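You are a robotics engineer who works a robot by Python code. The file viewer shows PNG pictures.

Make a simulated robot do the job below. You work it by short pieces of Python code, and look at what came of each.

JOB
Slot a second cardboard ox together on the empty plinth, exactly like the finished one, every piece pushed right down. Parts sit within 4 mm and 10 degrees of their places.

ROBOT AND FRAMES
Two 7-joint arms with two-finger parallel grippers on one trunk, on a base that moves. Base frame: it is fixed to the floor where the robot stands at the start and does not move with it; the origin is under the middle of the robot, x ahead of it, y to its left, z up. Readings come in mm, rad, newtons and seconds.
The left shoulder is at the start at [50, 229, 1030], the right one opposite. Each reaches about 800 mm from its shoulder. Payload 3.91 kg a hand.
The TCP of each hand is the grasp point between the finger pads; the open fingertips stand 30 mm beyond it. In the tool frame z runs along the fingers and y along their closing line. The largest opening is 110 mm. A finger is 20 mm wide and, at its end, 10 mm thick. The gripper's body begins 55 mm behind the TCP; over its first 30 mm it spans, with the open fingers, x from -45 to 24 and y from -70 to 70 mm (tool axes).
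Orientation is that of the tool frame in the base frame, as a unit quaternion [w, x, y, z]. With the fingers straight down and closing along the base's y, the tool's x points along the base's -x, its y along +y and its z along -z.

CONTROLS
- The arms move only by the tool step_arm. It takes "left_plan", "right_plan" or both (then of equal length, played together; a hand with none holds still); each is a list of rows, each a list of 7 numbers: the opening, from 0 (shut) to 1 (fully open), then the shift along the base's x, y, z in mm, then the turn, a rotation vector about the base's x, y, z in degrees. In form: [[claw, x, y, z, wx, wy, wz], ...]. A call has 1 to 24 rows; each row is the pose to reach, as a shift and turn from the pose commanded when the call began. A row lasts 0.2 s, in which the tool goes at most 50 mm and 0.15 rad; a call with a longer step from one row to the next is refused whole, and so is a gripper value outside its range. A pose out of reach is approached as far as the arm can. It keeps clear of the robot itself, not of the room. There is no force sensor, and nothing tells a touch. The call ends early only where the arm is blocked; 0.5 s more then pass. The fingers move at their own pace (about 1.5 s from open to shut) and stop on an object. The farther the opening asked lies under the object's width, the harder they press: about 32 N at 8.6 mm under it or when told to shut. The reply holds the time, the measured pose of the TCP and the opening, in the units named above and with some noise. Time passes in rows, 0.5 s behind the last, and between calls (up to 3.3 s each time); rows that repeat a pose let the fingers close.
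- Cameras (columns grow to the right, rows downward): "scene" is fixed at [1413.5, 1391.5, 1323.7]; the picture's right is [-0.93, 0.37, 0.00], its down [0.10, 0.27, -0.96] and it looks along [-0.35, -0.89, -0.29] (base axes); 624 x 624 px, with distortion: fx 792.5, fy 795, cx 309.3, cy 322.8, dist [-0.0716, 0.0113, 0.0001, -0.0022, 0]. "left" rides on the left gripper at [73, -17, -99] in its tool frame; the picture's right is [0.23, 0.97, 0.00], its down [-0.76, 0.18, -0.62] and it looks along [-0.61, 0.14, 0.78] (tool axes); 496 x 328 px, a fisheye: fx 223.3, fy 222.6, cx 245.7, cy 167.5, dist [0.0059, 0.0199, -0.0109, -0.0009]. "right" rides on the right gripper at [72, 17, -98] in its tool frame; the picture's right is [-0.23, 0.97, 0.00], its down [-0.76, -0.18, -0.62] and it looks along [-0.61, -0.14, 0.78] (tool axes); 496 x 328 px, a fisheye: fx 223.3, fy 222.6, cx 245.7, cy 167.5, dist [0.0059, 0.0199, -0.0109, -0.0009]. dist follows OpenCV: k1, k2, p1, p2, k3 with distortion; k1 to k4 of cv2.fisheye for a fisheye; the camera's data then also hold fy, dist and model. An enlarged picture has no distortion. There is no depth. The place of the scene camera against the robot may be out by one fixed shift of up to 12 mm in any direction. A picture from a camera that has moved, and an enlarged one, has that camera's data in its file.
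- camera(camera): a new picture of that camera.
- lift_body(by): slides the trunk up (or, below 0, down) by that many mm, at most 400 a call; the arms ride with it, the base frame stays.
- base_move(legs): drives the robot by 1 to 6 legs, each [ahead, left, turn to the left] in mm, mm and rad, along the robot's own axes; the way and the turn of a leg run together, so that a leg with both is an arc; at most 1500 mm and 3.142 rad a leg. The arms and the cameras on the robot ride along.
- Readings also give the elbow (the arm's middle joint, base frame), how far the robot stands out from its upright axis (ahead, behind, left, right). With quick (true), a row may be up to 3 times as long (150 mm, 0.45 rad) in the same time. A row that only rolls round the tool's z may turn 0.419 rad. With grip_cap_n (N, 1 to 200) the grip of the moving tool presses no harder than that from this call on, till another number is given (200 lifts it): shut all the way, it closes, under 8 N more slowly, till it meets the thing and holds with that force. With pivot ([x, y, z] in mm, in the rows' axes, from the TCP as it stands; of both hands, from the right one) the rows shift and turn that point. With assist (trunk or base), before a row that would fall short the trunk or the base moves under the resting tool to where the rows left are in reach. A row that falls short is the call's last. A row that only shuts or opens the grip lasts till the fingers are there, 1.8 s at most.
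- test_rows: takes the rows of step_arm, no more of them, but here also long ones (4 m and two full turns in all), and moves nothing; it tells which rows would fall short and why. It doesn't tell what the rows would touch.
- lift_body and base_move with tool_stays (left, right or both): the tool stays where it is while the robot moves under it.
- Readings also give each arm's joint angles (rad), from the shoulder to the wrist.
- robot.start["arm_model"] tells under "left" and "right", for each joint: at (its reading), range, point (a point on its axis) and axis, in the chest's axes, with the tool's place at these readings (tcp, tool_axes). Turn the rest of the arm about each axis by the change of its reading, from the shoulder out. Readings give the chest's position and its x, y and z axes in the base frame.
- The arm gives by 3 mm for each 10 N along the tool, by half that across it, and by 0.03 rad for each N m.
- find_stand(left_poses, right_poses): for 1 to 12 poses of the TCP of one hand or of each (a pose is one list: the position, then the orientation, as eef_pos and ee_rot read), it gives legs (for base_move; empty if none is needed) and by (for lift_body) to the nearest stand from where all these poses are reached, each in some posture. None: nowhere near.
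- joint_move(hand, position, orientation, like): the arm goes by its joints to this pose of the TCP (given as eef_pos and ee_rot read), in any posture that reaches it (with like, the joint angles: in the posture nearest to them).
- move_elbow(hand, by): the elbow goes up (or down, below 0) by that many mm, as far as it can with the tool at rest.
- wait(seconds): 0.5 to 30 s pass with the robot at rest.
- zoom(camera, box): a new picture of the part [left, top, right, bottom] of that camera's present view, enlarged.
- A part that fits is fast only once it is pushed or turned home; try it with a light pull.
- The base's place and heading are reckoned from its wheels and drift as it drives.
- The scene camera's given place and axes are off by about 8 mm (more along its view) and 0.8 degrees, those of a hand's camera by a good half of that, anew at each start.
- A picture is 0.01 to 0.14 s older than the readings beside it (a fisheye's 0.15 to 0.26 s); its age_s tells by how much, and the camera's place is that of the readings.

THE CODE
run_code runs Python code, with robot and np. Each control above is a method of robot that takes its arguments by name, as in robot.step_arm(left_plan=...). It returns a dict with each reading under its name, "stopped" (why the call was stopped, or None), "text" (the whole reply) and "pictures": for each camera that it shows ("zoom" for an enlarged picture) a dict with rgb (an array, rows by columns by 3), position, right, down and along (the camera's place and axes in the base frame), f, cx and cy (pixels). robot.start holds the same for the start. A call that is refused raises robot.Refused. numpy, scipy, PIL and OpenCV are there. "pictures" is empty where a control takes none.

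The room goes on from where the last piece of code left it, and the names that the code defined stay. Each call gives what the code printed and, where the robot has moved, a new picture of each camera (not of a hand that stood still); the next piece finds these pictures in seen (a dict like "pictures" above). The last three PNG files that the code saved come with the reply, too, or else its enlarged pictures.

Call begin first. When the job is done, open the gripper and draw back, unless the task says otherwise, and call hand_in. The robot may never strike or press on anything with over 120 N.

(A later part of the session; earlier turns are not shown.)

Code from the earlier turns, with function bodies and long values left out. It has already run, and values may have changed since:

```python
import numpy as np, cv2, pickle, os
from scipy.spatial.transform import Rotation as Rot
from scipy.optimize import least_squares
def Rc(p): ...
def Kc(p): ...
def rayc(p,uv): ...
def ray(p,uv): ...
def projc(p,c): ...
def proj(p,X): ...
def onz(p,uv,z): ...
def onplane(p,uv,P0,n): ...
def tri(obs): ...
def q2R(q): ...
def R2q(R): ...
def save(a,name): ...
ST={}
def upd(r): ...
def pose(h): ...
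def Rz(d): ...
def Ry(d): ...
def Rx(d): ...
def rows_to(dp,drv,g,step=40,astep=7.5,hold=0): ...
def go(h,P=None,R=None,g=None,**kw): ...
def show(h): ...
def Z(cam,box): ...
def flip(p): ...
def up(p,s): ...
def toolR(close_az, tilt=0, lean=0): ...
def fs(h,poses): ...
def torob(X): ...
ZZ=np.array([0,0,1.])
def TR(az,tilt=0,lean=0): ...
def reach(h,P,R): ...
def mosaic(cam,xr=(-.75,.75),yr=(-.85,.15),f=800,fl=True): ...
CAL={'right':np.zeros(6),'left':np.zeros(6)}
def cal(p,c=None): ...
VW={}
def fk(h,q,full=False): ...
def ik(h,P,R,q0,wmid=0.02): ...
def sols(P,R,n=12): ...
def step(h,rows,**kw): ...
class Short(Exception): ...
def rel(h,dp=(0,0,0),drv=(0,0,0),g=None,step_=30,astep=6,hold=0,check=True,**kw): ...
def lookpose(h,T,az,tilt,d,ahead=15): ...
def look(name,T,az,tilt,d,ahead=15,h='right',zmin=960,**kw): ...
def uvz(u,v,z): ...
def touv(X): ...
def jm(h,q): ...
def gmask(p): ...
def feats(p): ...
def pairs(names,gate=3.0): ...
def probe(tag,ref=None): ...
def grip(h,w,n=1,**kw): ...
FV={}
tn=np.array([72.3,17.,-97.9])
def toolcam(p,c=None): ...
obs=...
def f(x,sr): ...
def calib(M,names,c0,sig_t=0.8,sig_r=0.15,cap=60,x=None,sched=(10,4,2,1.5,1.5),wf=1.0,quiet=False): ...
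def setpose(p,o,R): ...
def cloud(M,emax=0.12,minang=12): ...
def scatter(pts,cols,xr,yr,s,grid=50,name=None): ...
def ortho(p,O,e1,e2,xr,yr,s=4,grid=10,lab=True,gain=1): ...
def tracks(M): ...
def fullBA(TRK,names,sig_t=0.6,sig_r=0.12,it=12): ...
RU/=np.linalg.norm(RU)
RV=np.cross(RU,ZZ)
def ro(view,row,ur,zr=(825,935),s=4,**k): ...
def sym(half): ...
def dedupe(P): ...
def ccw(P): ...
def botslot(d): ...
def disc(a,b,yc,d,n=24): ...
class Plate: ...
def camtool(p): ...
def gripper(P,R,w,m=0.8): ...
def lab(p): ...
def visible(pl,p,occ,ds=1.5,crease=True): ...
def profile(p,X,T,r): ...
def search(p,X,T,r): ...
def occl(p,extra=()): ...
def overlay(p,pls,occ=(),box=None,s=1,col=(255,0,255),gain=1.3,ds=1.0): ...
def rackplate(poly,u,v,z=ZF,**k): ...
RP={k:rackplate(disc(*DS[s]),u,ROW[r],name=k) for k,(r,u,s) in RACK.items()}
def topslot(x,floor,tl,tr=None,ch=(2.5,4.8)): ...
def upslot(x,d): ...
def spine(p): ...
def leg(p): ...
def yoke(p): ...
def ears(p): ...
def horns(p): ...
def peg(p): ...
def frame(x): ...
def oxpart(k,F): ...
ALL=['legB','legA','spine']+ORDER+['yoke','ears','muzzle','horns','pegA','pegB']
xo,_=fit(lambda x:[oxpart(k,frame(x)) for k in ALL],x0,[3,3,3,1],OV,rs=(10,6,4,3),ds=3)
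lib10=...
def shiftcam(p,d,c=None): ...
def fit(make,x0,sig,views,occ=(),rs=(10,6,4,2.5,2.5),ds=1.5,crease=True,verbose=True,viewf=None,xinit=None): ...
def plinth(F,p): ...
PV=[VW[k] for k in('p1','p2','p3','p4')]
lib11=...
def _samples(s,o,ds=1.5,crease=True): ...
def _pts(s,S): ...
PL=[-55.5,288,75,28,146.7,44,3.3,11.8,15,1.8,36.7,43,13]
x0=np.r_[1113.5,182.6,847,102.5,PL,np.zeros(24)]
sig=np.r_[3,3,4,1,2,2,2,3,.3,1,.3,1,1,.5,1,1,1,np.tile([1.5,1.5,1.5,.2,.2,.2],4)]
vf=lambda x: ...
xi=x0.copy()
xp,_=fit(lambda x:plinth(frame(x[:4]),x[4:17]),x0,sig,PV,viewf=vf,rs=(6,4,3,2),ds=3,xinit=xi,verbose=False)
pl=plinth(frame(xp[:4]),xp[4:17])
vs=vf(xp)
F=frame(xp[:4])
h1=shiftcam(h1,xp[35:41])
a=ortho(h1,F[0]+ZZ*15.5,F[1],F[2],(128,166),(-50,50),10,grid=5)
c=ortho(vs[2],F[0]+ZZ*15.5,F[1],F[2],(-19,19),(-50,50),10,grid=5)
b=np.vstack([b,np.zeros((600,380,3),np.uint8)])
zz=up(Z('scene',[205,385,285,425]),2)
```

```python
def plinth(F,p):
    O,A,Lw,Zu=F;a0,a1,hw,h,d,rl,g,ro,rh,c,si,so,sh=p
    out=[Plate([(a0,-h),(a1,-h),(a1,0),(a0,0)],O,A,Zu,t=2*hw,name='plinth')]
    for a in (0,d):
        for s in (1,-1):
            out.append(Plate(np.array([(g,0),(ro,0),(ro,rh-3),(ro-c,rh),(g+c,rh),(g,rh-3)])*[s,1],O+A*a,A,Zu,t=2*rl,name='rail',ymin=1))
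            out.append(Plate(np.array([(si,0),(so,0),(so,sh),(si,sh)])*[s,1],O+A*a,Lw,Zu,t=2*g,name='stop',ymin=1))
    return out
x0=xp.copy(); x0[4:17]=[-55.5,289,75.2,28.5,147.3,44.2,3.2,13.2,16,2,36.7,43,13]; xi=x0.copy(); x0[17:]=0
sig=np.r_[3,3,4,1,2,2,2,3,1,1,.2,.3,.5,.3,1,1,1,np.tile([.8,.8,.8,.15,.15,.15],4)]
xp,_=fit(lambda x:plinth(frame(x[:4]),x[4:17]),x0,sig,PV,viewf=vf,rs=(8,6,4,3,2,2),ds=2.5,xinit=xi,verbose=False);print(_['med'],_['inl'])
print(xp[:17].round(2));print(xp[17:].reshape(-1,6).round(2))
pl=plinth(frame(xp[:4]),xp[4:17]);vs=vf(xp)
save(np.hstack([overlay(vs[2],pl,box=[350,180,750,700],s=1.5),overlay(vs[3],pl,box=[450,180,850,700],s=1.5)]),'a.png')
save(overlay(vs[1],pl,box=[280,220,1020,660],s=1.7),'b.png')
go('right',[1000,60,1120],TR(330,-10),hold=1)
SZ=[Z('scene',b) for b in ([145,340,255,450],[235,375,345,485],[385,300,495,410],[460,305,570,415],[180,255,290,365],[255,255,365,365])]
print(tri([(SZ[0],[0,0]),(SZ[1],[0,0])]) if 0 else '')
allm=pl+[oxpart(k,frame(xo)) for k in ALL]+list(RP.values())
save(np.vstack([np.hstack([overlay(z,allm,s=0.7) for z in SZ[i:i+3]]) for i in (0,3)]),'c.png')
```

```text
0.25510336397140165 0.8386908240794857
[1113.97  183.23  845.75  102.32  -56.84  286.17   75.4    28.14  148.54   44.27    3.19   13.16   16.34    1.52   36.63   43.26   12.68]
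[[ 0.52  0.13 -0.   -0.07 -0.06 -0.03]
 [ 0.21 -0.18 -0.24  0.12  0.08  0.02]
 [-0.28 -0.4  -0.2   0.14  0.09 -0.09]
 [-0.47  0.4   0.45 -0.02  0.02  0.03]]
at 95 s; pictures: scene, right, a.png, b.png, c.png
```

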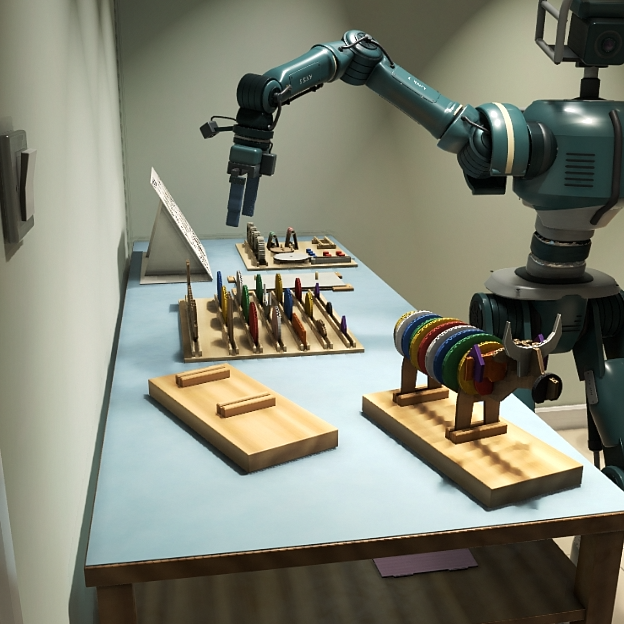

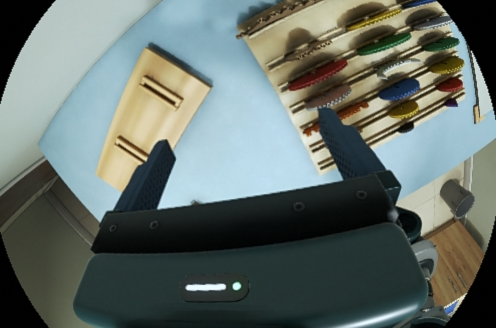

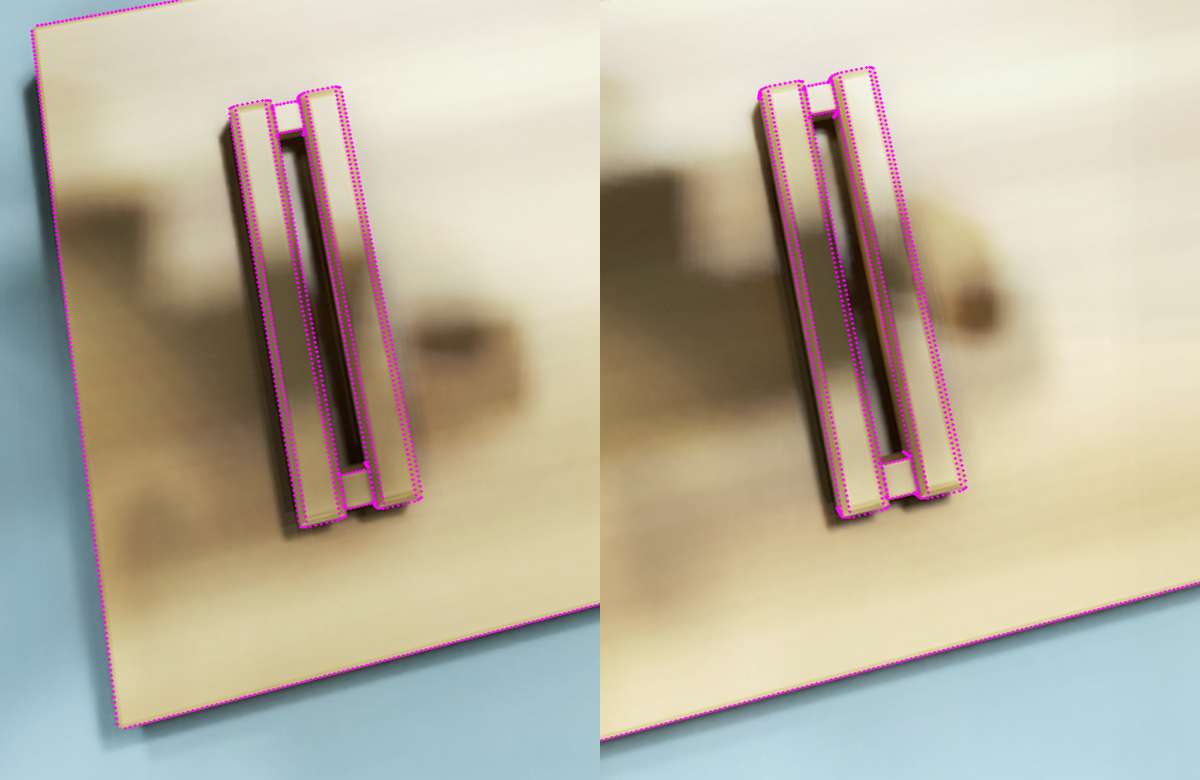

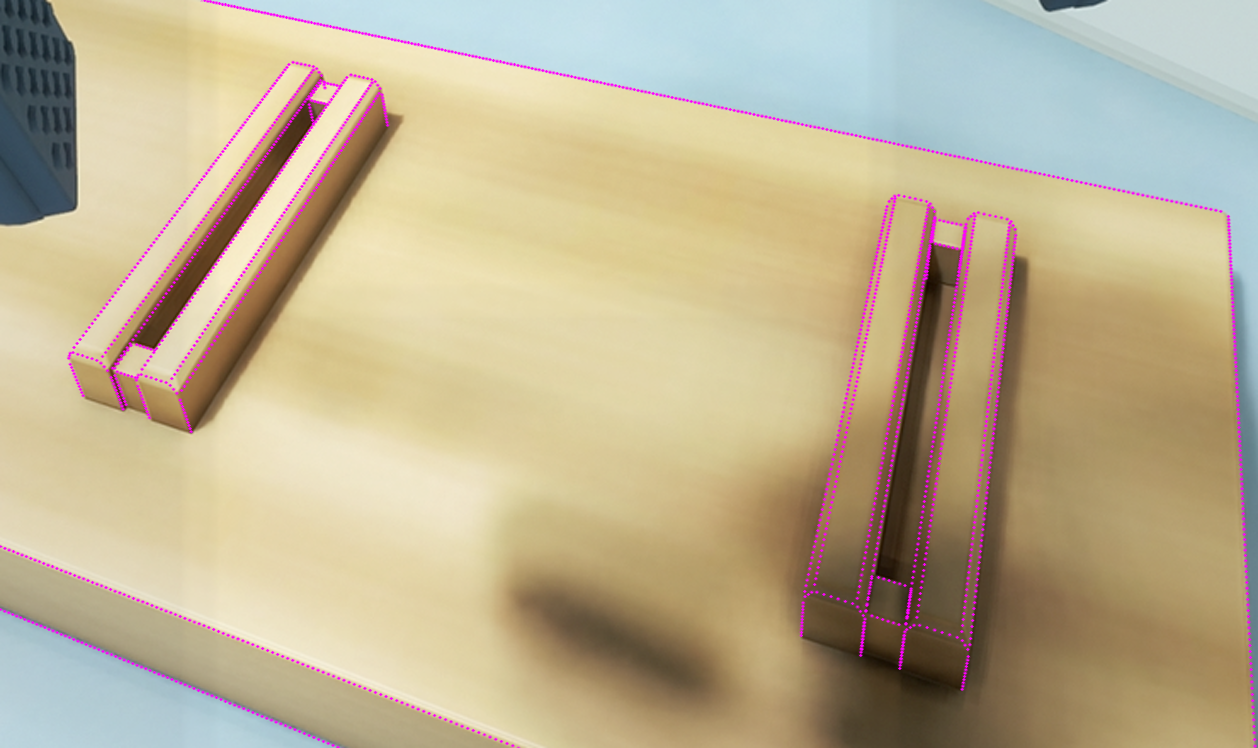

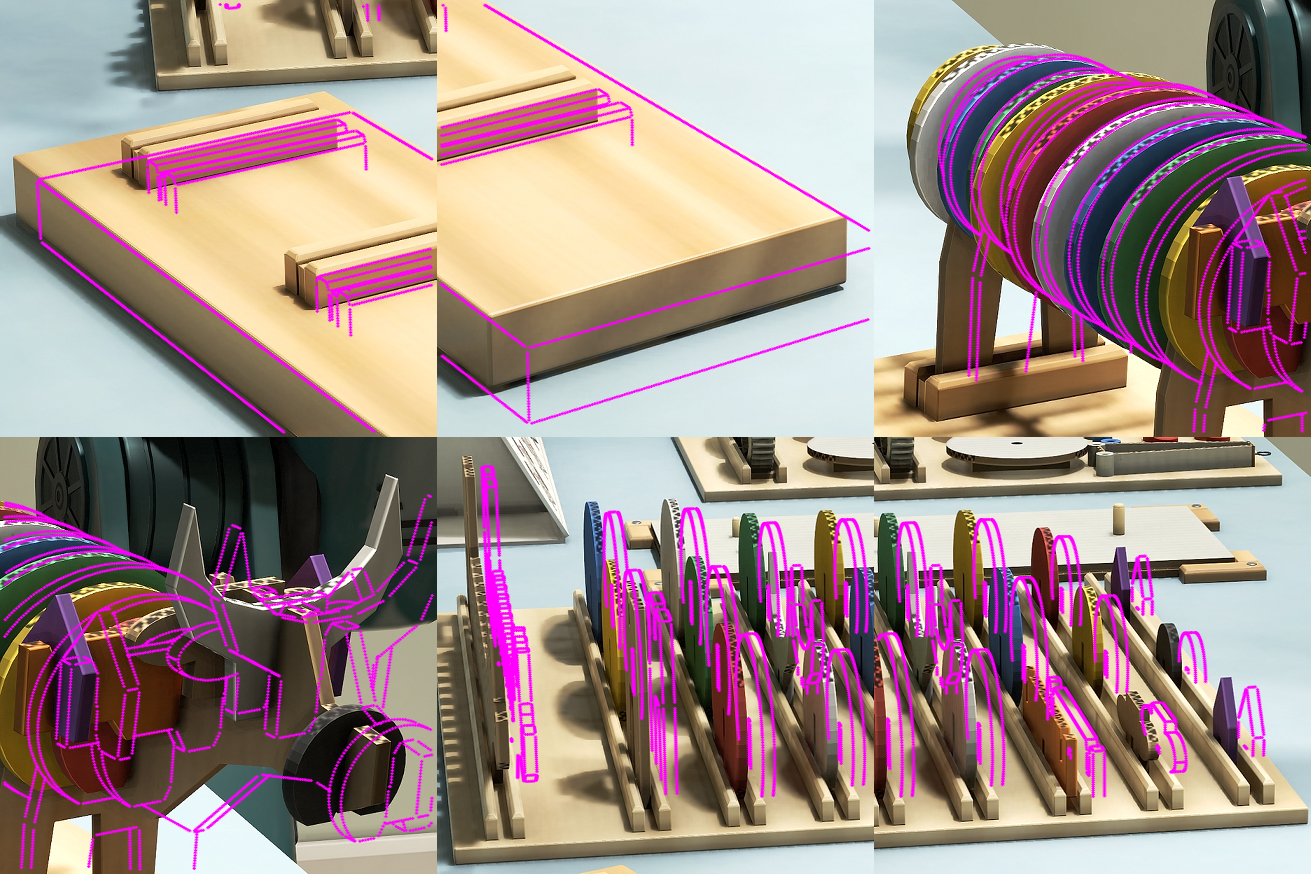

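```python
s_=146.7/xp[8]; PL=xp[4:17]*s_; print(PL)
XP=xp[:4].copy(); XP[2]=849.3
pl=plinth(frame(XP),PL)
XO=xo.copy(); oxm=[oxpart(k,frame(XO)) for k in ALL]+plinth(frame(XO),PL)
def locate(p,pls,sig=(3,3,3,.7,.7,.7),rs=(10,6,4,2.5,2),c=None,x0=None,**k):
    x,info=fit(lambda x:pls,np.zeros(6),sig,[p],viewf=lambda x:[shiftcam(p,x,c)],rs=rs,xinit=x0,**k)
    return shiftcam(p,x,c),x,info
LOC={}
for n in VW:
    p=cal(dict(VW[n])); grp={'r':list(RP.values()),'p':pl,'o':oxm[:len(ALL)]}[n[0]]
    q0=VW[n] if n[0]!='p' else vs[int(n[1])-1]
    if n[0]=='p': q0=dict(q0); q0['position']=XP[:3]+(q0['position']-xp[:3])*s_
    print(n,end=' ');LOC[n],x,info=locate(q0,grp,ds=3,rs=(8,5,3,2,2))
```

```text
[-56.132 282.615  74.461  27.788 146.7    43.724   3.155  12.998  16.132   1.497  36.173  42.723  12.521]
r1 fit [-0.56 -0.27 -0.29  0.03 -0.12 -0.  ] sd [0.49 0.45 0.43 0.07 0.09 0.03] n 779/825 med 0.35 inl 0.85
r2 fit [-0.05  0.08  0.02  0.   -0.03 -0.02] sd [0.14 0.16 0.18 0.03 0.04 0.02] n 1378/1480 med 0.37 inl 0.83
r3 fit [-0.03  0.02  0.01  0.01 -0.01 -0.02] sd [0.13 0.16 0.15 0.03 0.04 0.02] n 1436/1517 med 0.35 inl 0.88
r4 fit [-0.44 -0.23 -0.11  0.08 -0.09 -0.01] sd [0.16 0.23 0.18 0.05 0.04 0.02] n 896/947 med 0.31 inl 0.87
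r5 fit [-0.75  0.17 -0.41 -0.07 -0.17  0.05] sd [0.33 0.36 0.21 0.08 0.08 0.03] n 685/739 med 0.33 inl 0.84
r6 fit [-0.18 -0.19 -0.11  0.05 -0.04 -0.01] sd [0.22 0.26 0.14 0.05 0.06 0.02] n 941/995 med 0.35 inl 0.84
r7 fit [ 0.73 -0.07  0.56  0.02  0.18 -0.02] sd [0.24 0.24 0.18 0.05 0.07 0.04] n 660/738 med 0.34 inl 0.87
r8 fit [ 0.02 -0.16  0.09  0.03 -0.   -0.01] sd [0.3  0.36 0.18 0.08 0.07 0.03] n 867/937 med 0.39 inl 0.84
r9 fit [ 0.12  0.11  0.16 -0.02  0.01 -0.  ] sd [0.24 0.39 0.14 0.08 0.05 0.02] n 999/1087 med 0.38 inl 0.86
r10 fit [-0.21 -0.34  0.23  0.07 -0.05 -0.01] sd [0.21 0.35 0.09 0.07 0.04 0.01] n 1167/1251 med 0.32 inl 0.90
p1 fit [ 0.51  0.19  0.25 -0.04  0.1  -0.  ] sd [0.63 0.33 0.38 0.07 0.12 0.04] n 763/823 med 0.35 inl 0.78
p2 fit [ 0.49  0.04  0.3  -0.01  0.1   0.01] sd [0.26 0.26 0.29 0.05 0.06 0.03] n 837/924 med 0.27 inl 0.91
o1 fit [-0.12  0.43 -0.   -0.04 -0.08  0.07] sd [0.47 0.12 0.25 0.04 0.11 0.02] n 1142/1182 med 0.41 inl 0.85
o2 fit [-0.7   0.47 -0.25  0.22 -0.36 -0.04] sd [0.44 0.13 0.19 0.04 0.11 0.03] n 1006/1040 med 0.39 inl 0.90
o3 fit [ 0.87  0.8   0.13 -0.25  0.09  0.16] sd [0.27 0.13 0.34 0.03 0.09 0.03] n 1138/1265 med 0.41 inl 0.85
p3 fit [ 0.06 -0.34 -0.11  0.07  0.01 -0.  ] sd [0.95 0.42 0.17 0.08 0.18 0.02] n 590/678 med 0.18 inl 0.86
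p4 fit [-0.31  0.01  0.   -0.   -0.06 -0.  ] sd [0.66 0.26 0.08 0.05 0.13 0.02] n 682/799 med 0.21 inl 0.82
at 95 s; pictures: none, as the robot has not moved
```

```python
def rawR(p): return np.diag([-1,-1,1] if p['flipped'] else [1,1,1])@Rc(p)
CEN={'r':RU*0+RV*900+ZZ*880,'p':XP[:3]+[-20,100,0],'o':XO[:3]+[0,100,100]}
def handeye(LOC,level=0.1):
    ns=list(LOC)
    def res(x,show=False):
        c=x[:6];s=1+x[6];r=[]
        for n in ns:
            p=VW[n];g='rpo'.index(n[0]);y=x[10+6*g:16+6*g];Rg=Rot.from_rotvec(np.radians(y[3:])).as_matrix()
            o=Rg@(LOC[n]['position']-CEN[n[0]])*s+CEN[n[0]]+y[:3];R=rawR(LOC[n])@Rg.T
            o0=(p['nom'][0]+p['tcp']+p['R']@tn)/2+p['nom'][1].T@c[:3];R0=Rot.from_rotvec(c[3:]).as_matrix()@p['nom'][1]
            e=np.r_[o-o0,Rot.from_matrix(R.T@R0).as_rotvec(degrees=True)]
            if show: print(n,e.round(2))
            r+=list(e/[.6,.6,.6,.12,.12,.12])
        for w_,sy,sx,uv in obs: r+=list((proj(toolcam(FV[w_],c),[sx*(10+x[7]),sy*(FV[w_]['w']/2+x[8]),30+x[9]])[0]-uv)/1.5)
        r+=list(x[7:10]/[2,2,1])
        for g in range(3): r+=list(x[13+6*g:15+6*g]/level)
        return np.array(r)
    s=least_squares(res,np.r_[CAL['right'],np.zeros(22)],x_scale=np.r_[1,1,1,.004,.004,.004,.003,np.ones(21)])
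    res(s.x,True);x=s.x;sd=np.sqrt(np.diag(np.linalg.inv(s.jac.T@s.jac)))
    print('c',x[:3],np.degrees(x[3:6]),'sd',sd[:3],np.degrees(sd[3:6]),'scale',x[6],sd[6],x[7:10],'cost',s.cost,len(s.fun));print(x[10:].reshape(3,6));return x
xh=handeye(LOC); print(CAL['right'][:3],np.degrees(CAL['right'][3:]))
```

```text
r1 [ 0.19 -0.61 -0.85  0.18  0.03  0.06]
r2 [-0.08  0.23  0.3  -0.15 -0.04 -0.01]
r3 [-1.28 -0.49 -0.93  0.11 -0.01  0.12]
r4 [-1.52 -0.36  0.94 -0.11 -0.09  0.05]
r5 [ 0.27  0.28 -0.44 -0.06 -0.18  0.06]
r6 [ 0.04  0.68  0.46 -0.2   0.03 -0.05]
r7 [ 1.56 -0.21  0.42 -0.02  0.32 -0.07]
r8 [0.19 0.82 0.01 0.   0.01 0.06]
r9 [ 0.61 -0.06 -0.08  0.13 -0.14 -0.24]
r10 [ 0.03 -0.28  0.18  0.2   0.09 -0.09]
p1 [ 0.3   0.82 -0.36 -0.15 -0.01 -0.03]
p2 [1.03 0.25 0.41 0.05 0.13 0.03]
o1 [-0.08 -0.38 -0.09 -0.04 -0.01 -0.01]
o2 [-0.43  0.08  0.1   0.2  -0.27 -0.11]
o3 [ 0.51  0.3  -0.01 -0.2   0.15  0.07]
p3 [-0.51 -0.31 -0.51  0.14  0.04 -0.1 ]
p4 [-0.83 -0.76  0.45 -0.08 -0.11  0.03]
c [  2.593   3.869 -12.789] [-0.432 -0.096  0.458] sd [0.14  0.42  0.535] [0.036 0.049 0.05 ] scale 0.0006565341394950987 0.0013329126034125186 [-0.286  0.76  -1.245] cost 60.83564772092816 131
[[-0.026  0.107  0.675 -0.008  0.017 -0.077]
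 [-0.901 -0.45   0.616 -0.021 -0.042 -0.092]
 [-0.229 -0.125  1.02   0.008  0.105 -0.171]]
[  2.434   3.187 -12.258] [-0.45  -0.163  0.534]
at 95 s; pictures: none, as the robot has not moved
```

```python
CAL['right']=xh[:6].copy()
def gT(g,n):
    y=xh[10+6*g:16+6*g];return dict(R=Rz(y[5]),t=y[:3],c=CEN[n])
RP={k:v.moved(**gT(0,'r')) for k,v in RP.items()}
for k in RP: RP[k].name=k
RU=Rz(xh[15])@RU;RV=Rz(xh[15])@RV
def mvx(X,g,n):
    T=gT(g,n);return np.r_[T['R']@(X[:3]-T['c'])+T['c']+T['t'],X[3]+xh[15+6*g]]
XP=mvx(XP,1,'p');XO=mvx(XO,2,'o');print(XP,XO)
FP=frame(XP);FO=frame(XO)
pl=plinth(FP,PL);oxm=[oxpart(k,FO) for k in ALL]+plinth(FO,PL)
def ox(F,a,l,z): return F[0]+F[1]*a+F[2]*l+F[3]*z
cor=[(0,ox(FP,PL[0],PL[2],0),(14,156)),(0,ox(FP,PL[0],-PL[2],0),(326,92)),(1,ox(FP,PL[1],PL[2],0),(492-437,315)),(1,ox(FP,PL[1],-PL[2],0),(846-437,218)),
     (3,oxpart('horns',FO).W([39,72.5,0])[0],(189,505-437)),(3,oxpart('horns',FO).W([-39,72.5,0])[0],(392,476-437)),(4,RP['legB'].W([-28,100,0])[0],(468-437,457-437)),(5,RP['pegA'].W([0,46.3,0])[0],(1226-874,678-437))]
def fres(x): return np.concatenate([proj(shiftcam(SZ[i],x),X)[0]-np.array(uv)/0.7 for i,X,uv in cor])
s=least_squares(fres,np.zeros(6));print(s.x,s.fun.round(1))
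allm=pl+oxm+list(RP.values())
xs,_=fit(lambda x:allm,s.x,[10,10,10,1,1,1],SZ,viewf=lambda x:[shiftcam(z,x) for z in SZ],rs=(10,6,4,3),ds=3)
save(np.vstack([np.hstack([overlay(shiftcam(z,xs),allm,s=0.7,ds=2) for z in SZ[i:i+3]]) for i in (0,3)]),'c.png')
```

```text
[1112.906  182.749  849.916  102.229] [814.667 388.769 851.158  92.882]
[-10.443   9.123  -3.961  -0.028  -0.026   0.023] [-0.   2.7 -0.4  0.6 -4.2  0.3  2.5 -6.5  4.6  1.5 -3.5  1.8 -0.6  1.8  1.6 -2.2]
fit [-7.79  9.33 -2.7   0.13  0.3   0.01] sd [0.13 0.1  0.16 0.01 0.01 0.  ] n 5137/5383 med 0.63 inl 0.70
at 95 s; pictures: c.png
```

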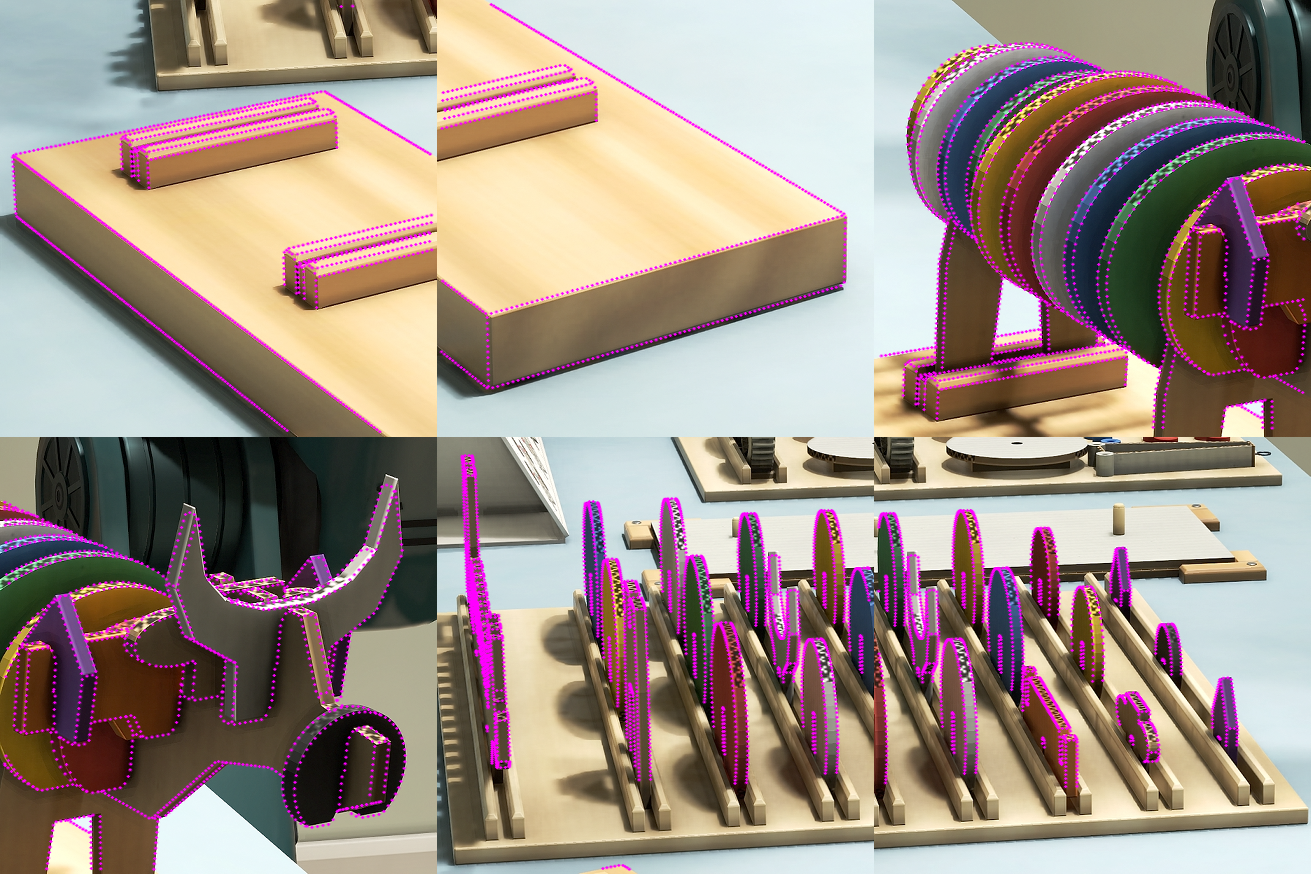

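```python
lib12=r'''
OFF={'R':np.eye(3),'t':np.zeros(3)}
def pose(h): return OFF['R']@np.array(ST[h+'_eef_pos'],float)+OFF['t'], OFF['R']@q2R(ST[h+'_ee_rot'])
_rel0=rel if rel.__name__=='rel' else _rel0
def relw(h,dp=(0,0,0),drv=(0,0,0),g=None,**kw):
    if 'pivot' in kw: kw['pivot']=[float(x) for x in OFF['R'].T@np.array(kw['pivot'])]
    return _rel0(h,OFF['R'].T@np.array(dp,float),OFF['R'].T@np.array(drv,float),g,**kw)
def go(h,P=None,R=None,g=None,frm=None,**kw):
    p0,R0_=pose(h) if frm is None else frm
    dp=np.zeros(3) if P is None else np.array(P,float)-p0
    drv=np.zeros(3) if R is None else Rot.from_matrix(R@R0_.T).as_rotvec(degrees=True)
    return relw(h,dp,drv,g,**kw)
def hv(xr=(-.56,.56),yr=(-.85,.1),f=850):
    p=mosaic('right',xr,yr,f);o,R=p['nom']
    o=OFF['R']@o+OFF['t'];R=R@OFF['R'].T
    p['nom']=((o+p['tcp']+p['R']@tn)/2,R);return cal(p)
SC0=shiftcam(robot.start['pictures']['scene'],xs)
def sv(X,half=52):
    c=proj(SC0,X)[0];return shiftcam(Z('scene',[c[0]-half,c[1]-half,c[0]+half,c[1]+half]),xs)
def setw(w,n=1): return grip('right',w,n)
def settle(s=0.5): upd(robot.wait(seconds=s))
def gripframe(pl,gx,gy,tilt,sgn):
    # fingertip centre on the plate at (gx,gy); camera side along sgn*e1
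    X=sgn*pl.e1;az=np.degrees(np.arctan2(X[1],X[0]));R=TR(az,tilt)
    return pl.W([gx,gy,0])[0]-R[:,2]*TIP,R
TIP=29.5
def err(Pt,Rt,P,R): return Pt-P,Rot.from_matrix(Rt@R.T).as_rotvec(degrees=True)
def shoulder():
    C=np.array(ST['chest axes']).T;return OFF['R']@(C@np.array([50,-229,0.])+np.array(ST['chest position']))+OFF['t']
def wdist(P,R): return np.linalg.norm(P-R[:,2]*190-shoulder())
def trunk(z):
    d=z-ST['chest position'][2]
    if abs(d)>4:
        r=upd(robot.lift_body(by=float(d),tool_stays='right'))
        if r['stopped']: raise Short(r['text'])
INRACK=set(RP);PLACED={}
def rackloc(p,**k):
    q,x,info=locate(p,[RP[n] for n in INRACK],ds=3,**{**dict(sig=(1.5,1.5,1.5,.2,.2,.2),rs=(10,6,4,2.5,2)),**k});return q,x,info
'''
exec(lib12); open('lib12.py','w').write(lib12)
Pg,Rg=gripframe(RP['legA'],0,78,-20,-1);print(Pg,touv(Pg),wdist(Pg,Rg))
setw(26)
go('right',Pg+[0,0,110],Rg); 
trunk(1150); 
go('right',Pg+[0,0,40],Rg,step_=20,hold=1); settle(); show('right')
p=hv();q,x,info=rackloc(p);print(err(Pg+[0,0,40],Rg,*camtool(q)))
save(overlay(q,[RP[n] for n in INRACK]),'a.png')
```

```text
[998.634 -43.374 935.396] [147.155 988.7   935.396] 521.5808805460105
right [997.5 -45.2 974.6] x [-0.188 -0.92   0.343] y [-0.98  0.2   0.  ] z [-0.069 -0.336 -0.939] w 26.0 q [ 0.28  2.16 -1.37  1.28 -0.88  1.17  2.18] elb [753.7, -34.2, 1302.1] chest [264.7, 48.3, 1152.9] t 102.4
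fit [-0.28  0.02  0.16 -0.08 -0.04 -0.02] sd [0.23 0.26 0.11 0.06 0.06 0.02] n 679/719 med 0.32 inl 0.88
(array([1.655, 1.545, 0.605]), array([0.118, 0.072, 0.344]))
at 102 s; pictures: scene, right, left, a.png
```

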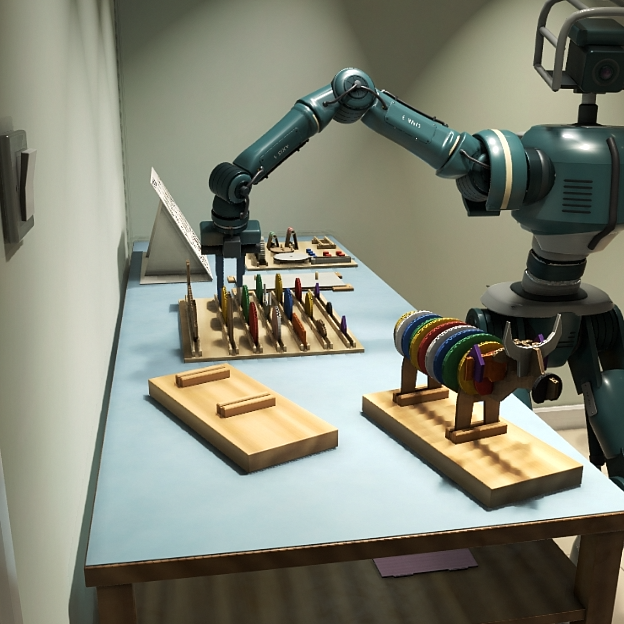

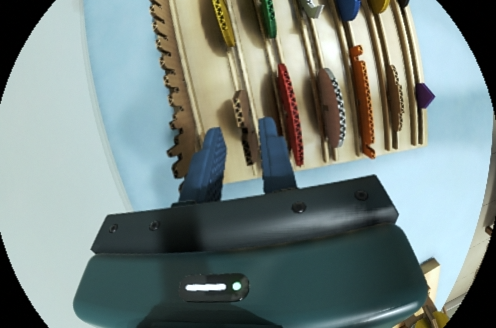

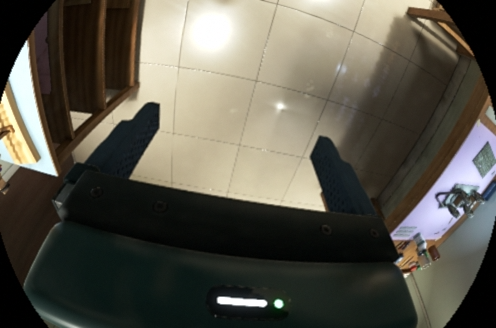

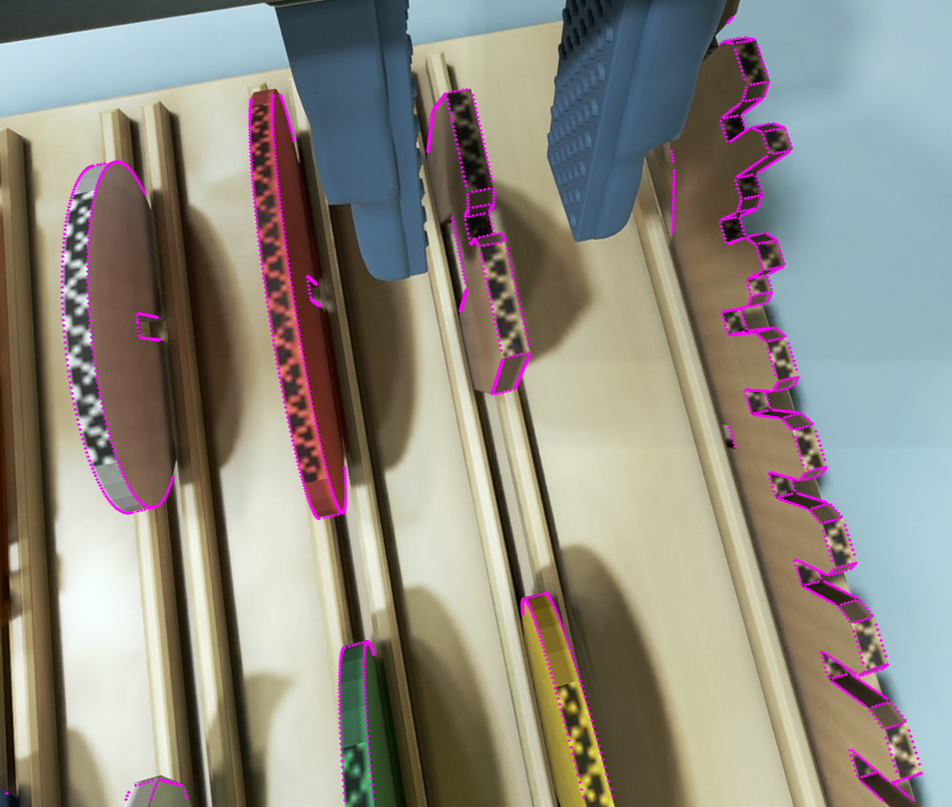

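```python
def servo_rack(Pg,Rg,tol=0.45,n=4):
    for i in range(n):
        settle(); p=hv();q,x,info=rackloc(p,verbose=False);P,R=camtool(q);dp,dr=err(Pg,Rg,P,R)
        print(' rack err uvz',np.round([dp@RU,dp@RV,dp[2]],2),'rot',dr.round(2),'n',info['n'],'med %.2f inl %.2f'%(info['med'],info['inl']),'loc',x.round(1))
        assert info['inl']>0.6 and np.linalg.norm(dp)<6
        if (abs(dp@RV)<tol and abs(dp@RU)<2*tol and abs(dp[2])<2*tol and np.abs(dr).max()<0.35) or i==n-1: return q
        relw('right',dp,dr,hold=1)
go('right',Pg,Rg,frm=camtool(q),step_=10,hold=1)
q=servo_rack(Pg,Rg); show('right')
z=sv(RP['legA'].W([0,80,0])[0])
save(np.hstack([overlay(q,[RP[n] for n in INRACK],box=[250,0,750,624]),overlay(z,[RP['legA']]+gripper(*camtool(q),ST['right_gripper_width'],m=0)[:2])]),'a.png')
```

```text
rack err uvz [-0.94  0.03 -0.31] rot [ 0.08  0.   -0.2 ] n 543 med 0.31 inl 0.89 loc [-0.7  0.1 -0.5  0.  -0.  -0. ]
 rack err uvz [ 0.59 -1.08  0.35] rot [-0.57 -0.25 -0.2 ] n 527 med 0.33 inl 0.89 loc [ 0.8  0.1  0.3  0.   0.  -0. ]
 rack err uvz [-1.02 -0.04 -0.34] rot [ 0.07 -0.01  0.3 ] n 546 med 0.33 inl 0.90 loc [-1.1  0.2 -0.8 -0.  -0.   0.1]
 rack err uvz [ 0.08  0.21 -0.34] rot [ 0.07  0.02 -0.21] n 544 med 0.31 inl 0.90 loc [-0.6  0.2 -0.1 -0.   0.1  0. ]
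right [999.5 -43.2 935.3] x [-0.183 -0.921  0.345] y [-0.981  0.194 -0.002] z [-0.065 -0.339 -0.938] w 26.0 q [ 0.26  2.08 -1.4   1.27 -0.89  1.1   2.2 ] elb [765.4, -30.8, 1286.8] chest [264.7, 48.3, 1152.9] t 107.2
at 107 s; pictures: scene, right, a.png
```

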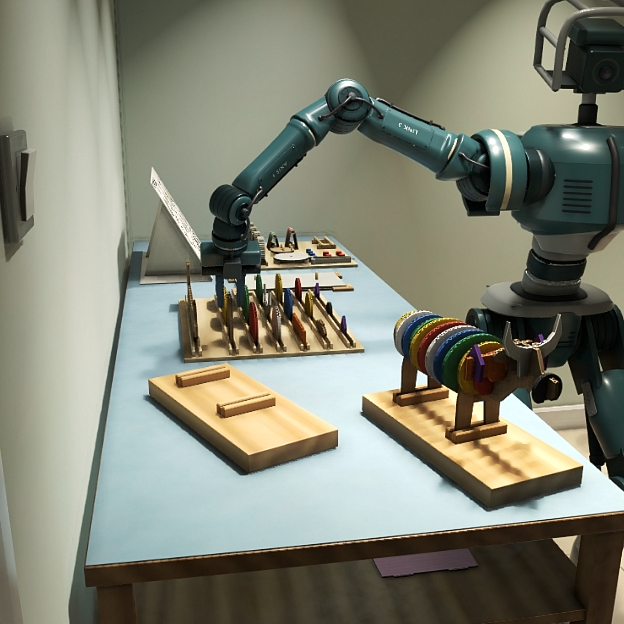

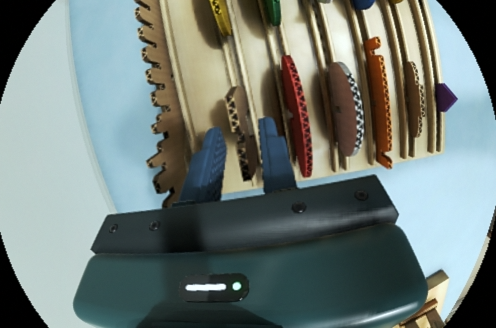

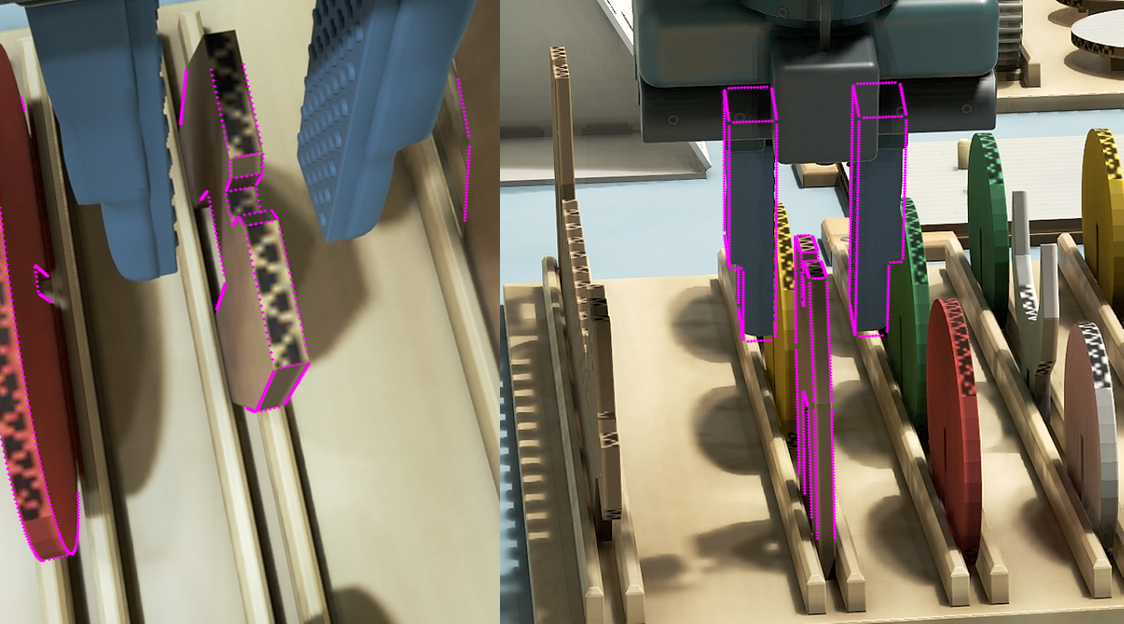

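```python
print(setw(0)); settle()
p=hv(); INRACK.discard('legA'); q,x,info=rackloc(p,occ=[RP['legA']]);P,R=camtool(q);print(err(Pg,Rg,P,R))
def movedpl(pl,x,c): 
    return pl.moved(Rot.from_rotvec(pl.R@np.radians(x[3:6])).as_matrix(),pl.R@x[:3],pl.W(c)[0])
x,info=fit(lambda x:[movedpl(RP['legA'],x,[0,85,0])],np.zeros(6),[1,1,1,.5,.5,.5],[q],rs=(5,3,2))
HELD=RP['legA'].moved(R.T,-R.T@P); HELD.ymin=-1e9
relw('right',[0,0,25],step_=4); relw('right',[0,0,85],step_=20); settle(); show('right')
P,R=pose('right');hw=HELD.moved(R,P)
p=hv();save(overlay(p,[hw]),'a.png')
```

```text
5.5
fit [-0.64  0.13 -0.01 -0.    0.04  0.03] sd [0.22 0.23 0.11 0.07 0.07 0.02] n 426/459 med 0.33 inl 0.93
(array([ 0.198,  0.068, -0.458]), array([ 0.06 ,  0.029, -0.204]))
fit [-0.01 -0.16 -0.2  -0.08  0.16  0.02] sd [0.07 0.64 0.14 0.15 0.31 0.19] n 125/129 med 0.32 inl 0.70
right [ 997.3  -44.4 1046.6] x [-0.183 -0.921  0.345] y [-0.981  0.194 -0.002] z [-0.065 -0.339 -0.938] w 5.4 q [ 0.27  2.27 -1.3   1.25 -0.85  1.31  2.11] elb [732.9, -33.6, 1330.2] chest [265.0, 49.1, 1149.6] t 112.4
at 112 s; pictures: scene, right, a.png
```

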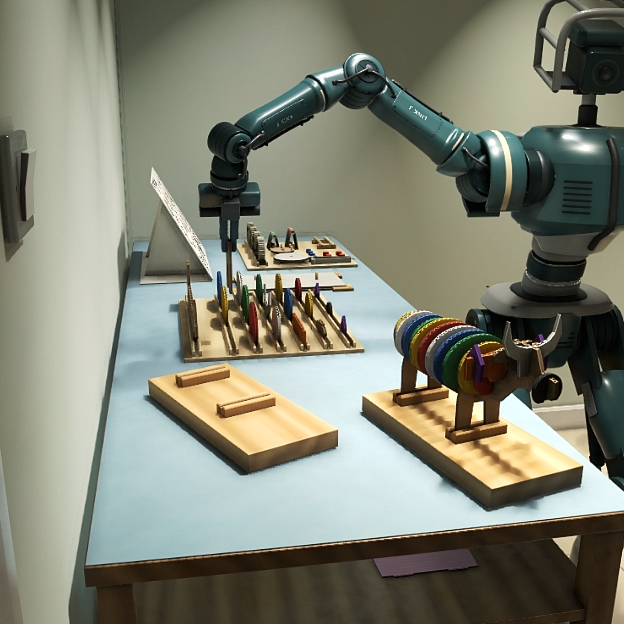

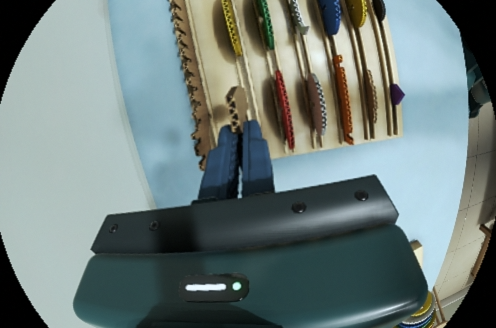

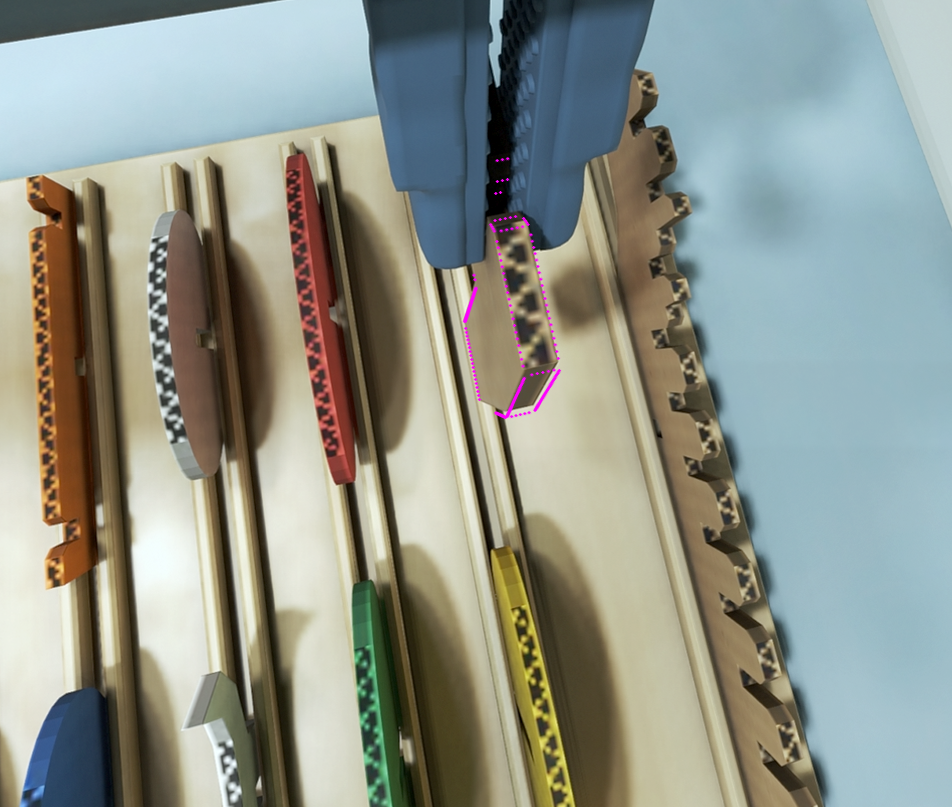

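```python
def target(k,flipx=True,dz=0):
    t=oxpart(k,FP)
    if flipx: t=Plate(t.poly,t.O,-t.e1,t.e2,name=k,ymin=t.ymin)
    return t.moved(t=ZZ*dz)
def toolfor(t): R=t.R@HELD.R.T; return t.O-R@HELD.O,R
Pt,Rt=toolfor(target('legA',dz=35)); print(Pt,wdist(Pt,Rt))
go('right',[1030,130,1050],TR(315,-20))
go('right',Pt+[0,0,50],Rt); go('right',Pt,Rt,step_=15,hold=1); settle(); show('right')
P,R=pose('right');hw=HELD.moved(R,P)
z=sv(hw.W([0,30,0])[0]);save(np.hstack([cv2.resize(z['rgb'],None,fx=1.2,fy=1.2),overlay(z,[hw]+pl,s=1.2)])[:,100:-100],'a.png')
p=hv();save(overlay(p,[hw]+pl),'b.png')
```

```text
[1072.111  323.828  991.095] 569.8512485860708
right [1072.3  323.5  992.4] x [0.916 0.209 0.343] y [ 0.222 -0.975  0.001] z [ 0.334  0.075 -0.939] w 5.4 q [-0.77  2.03  0.12  0.87 -1.07  1.02  0.66] elb [792.1, 111.9, 1238.3] chest [264.9, 49.1, 1149.1] t 119.0
at 119 s; pictures: scene, right, a.png, b.png
```

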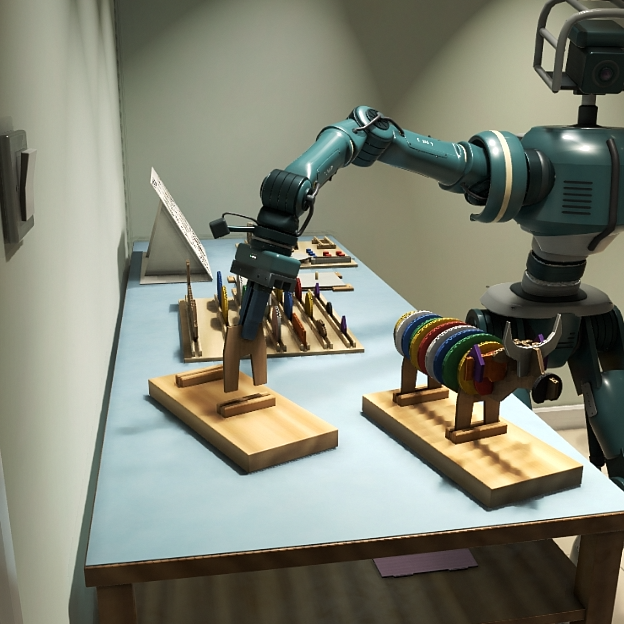

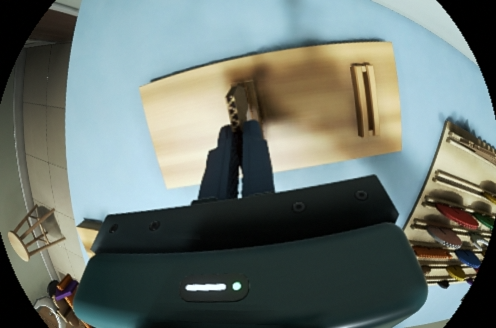

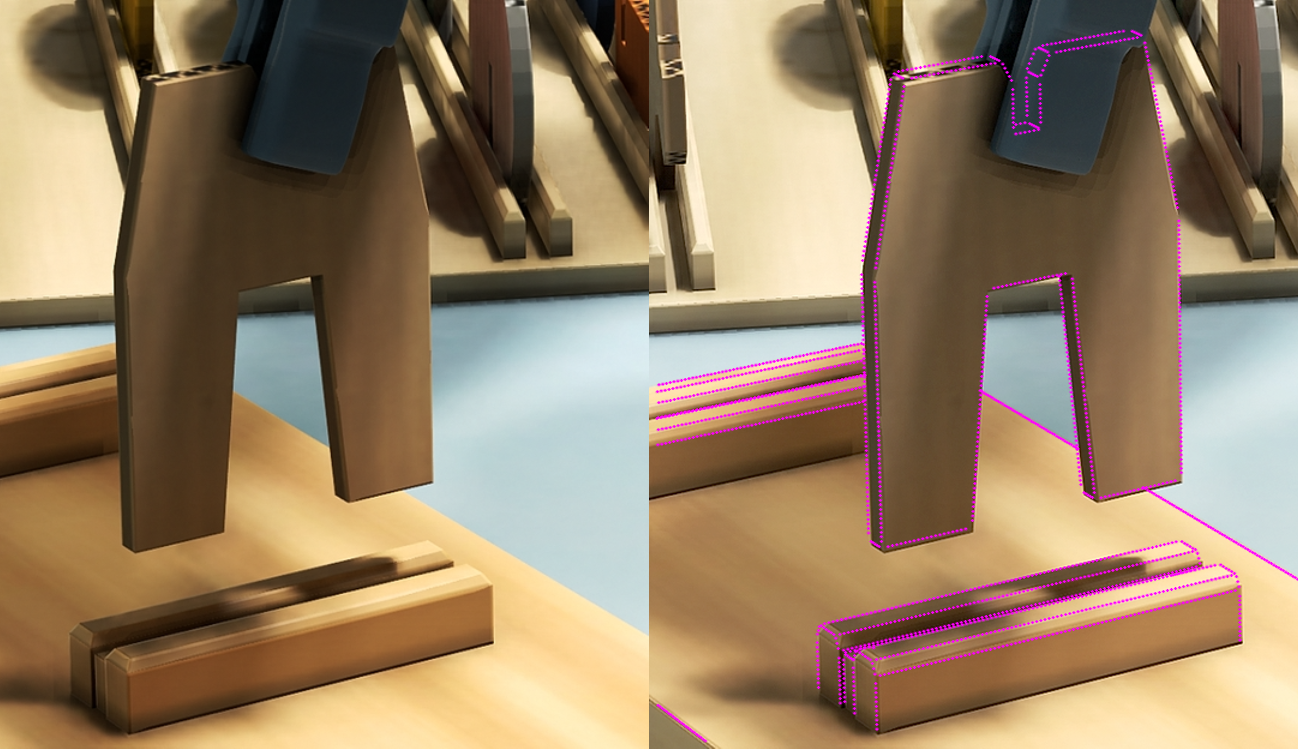

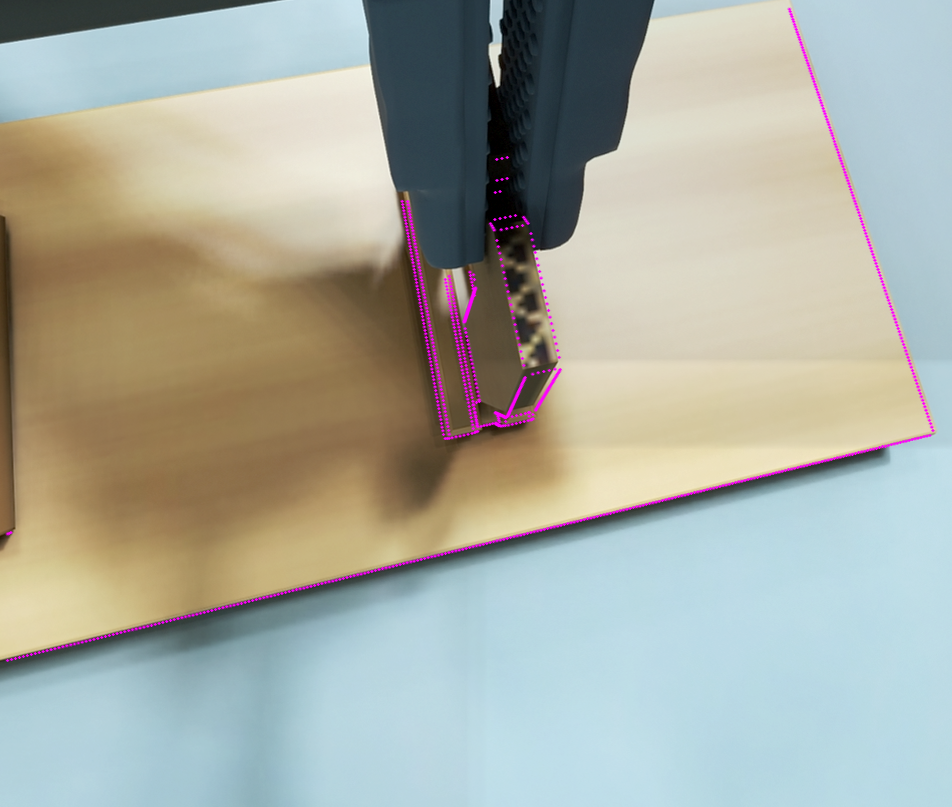

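```python
lib13=r'''
def gripper(P,R,w,m=0.8):
    out=[]
    for sy in (1,-1):
        prof=np.array([(w/2-m*0.3,30+m),(w/2+10.5+m,30+m),(w/2+10.5+m,1+m),(w/2+15+m,1+m),(w/2+15+m,-55),(w/2-m*.3,-55)])*[sy,1]
        out.append(Plate(prof,P,R[:,1],R[:,2],t=20+2*m))
    out.append(Plate([(-72,-55),(72,-55),(72,-100),(-72,-100)],P+R[:,0]*(-10.5),R[:,1],R[:,2],t=71))
    return out
def movedpl(pl,x,c): 
    return pl.moved(Rot.from_rotvec(pl.R@np.radians(x[3:6])).as_matrix(),pl.R@np.array(x[:3]),pl.W(c)[0])
LAST={}
def static(): return plinth(FP,PL)+list(PLACED.values())
def poserr(hw,t,y=0):
    d=hw.W([0,y,0])[0]-t.W([0,y,0])[0];r=Rot.from_matrix(hw.R@t.R.T).as_rotvec(degrees=True);B=np.array(FP[1:])
    return B@d,B@r
def measure(t,y=0,rs=(9,6,4,2.5,2),hand=True,inh=(.5,.5,.3,.3,.3,.6),sc=None,verbose=True,keep=True,st=None,hvk={}):
    global HELD
    p=hv(**hvk);P0,R0=camtool(p);hw0=HELD.moved(R0,P0)
    cs=[hw0.W([0,hw0.poly[:,1].max()*0.3,0])[0]] if sc is None else sc
    zs=[sv(c) for c in cs];st=static() if st is None else st;gp=HELD.L([0,0,TIP-8])[0]*[1,1,0];w=ST['right_gripper_width']
    def T(x): return dict(R=Rot.from_rotvec(np.radians(x[3:6])).as_matrix(),t=x[:3],c=P0)
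    def held(x): return movedpl(HELD,x[6:12],gp).moved(R0,P0).moved(**T(x))
    def views(x): return [shiftcam(p,x[:6],P0)]+[shiftcam(z,x[12:15]) for z in zs]
    sig=np.r_[1,1,1,.15,.15,.15,inh,.7,.7,.7]
    x,info=fit(lambda x:[held(x)]+st,np.zeros(15),sig,None,viewf=views,occ=gripper(P0,R0,w,m=1.8)[:2],rs=rs,ds=2,verbose=False)
    hw=held(x);vs=views(x);P,R=camtool(vs[0])
    if keep: HELD=movedpl(HELD,x[6:12],gp)
    d,r=poserr(hw,t,y)
    if verbose: print(' piece a,l,z',d.round(2),'rot',r.round(2),'| tool',x[:6].round(2),'inhand',x[6:12].round(2),'sc',x[12:].round(2),'n %d med %.2f inl %.2f'%(info['n'],info['med'],info['inl']))
    LAST.update(hw=hw,vs=vs,P=P,R=R,st=st,info=info,d=d,r=r,x=x,w=w)
    return d,r
def shot(name='a.png',raw=True):
    L=LAST;oc=gripper(L['P'],L['R'],L['w'],m=0.5);pls=[L['hw']]+L['st']
    a=overlay(L['vs'][0],pls,ds=2);H=a.shape[0];a=a[:,200:-150]
    b=overlay(L['vs'][1],pls,occ=oc,s=H/624,ds=2)[:H]
    save(np.hstack([a[:len(b)],b]),name)
def correct(t,y=0,dz=0,rot=True,gain=1,**kw):
    hw=LAST['hw'];piv=hw.W([0,y,0])[0];dp=t.W([0,y,0])[0]-piv;dp[2]=dz
    dp[:2]*=gain
    dr=Rot.from_matrix(t.R@hw.R.T).as_rotvec(degrees=True)*gain if rot else np.zeros(3)
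    return relw('right',dp,dr,pivot=piv-LAST['P'],**kw)
'''
exec(lib13); open('lib13.py','w').write(lib13)
tg=target('legA')
measure(tg); shot('a.png')
correct(tg,dz=-15,step_=5,hold=1); settle(); measure(tg); shot('b.png')
```

```text
piece a,l,z [-1.31 -0.74 34.63] rot [0.23 0.16 0.47] | tool [ 0.7  -1.13 -0.84  0.04  0.05  0.13] inhand [ 0.02  0.01 -0.21 -0.12  0.14 -0.  ] sc [ 0.19  0.12 -0.17] n 1307 med 0.28 inl 0.86
 piece a,l,z [-0.79 -0.55 19.4 ] rot [0.18 0.12 0.23] | tool [-0.05 -0.4   0.12  0.18  0.12  0.  ] inhand [-0.05  0.2  -0.11 -0.04  0.25  0.06] sc [ 0.02  0.06 -0.04] n 1235 med 0.29 inl 0.85
at 121 s; pictures: scene, right, a.png, b.png
```

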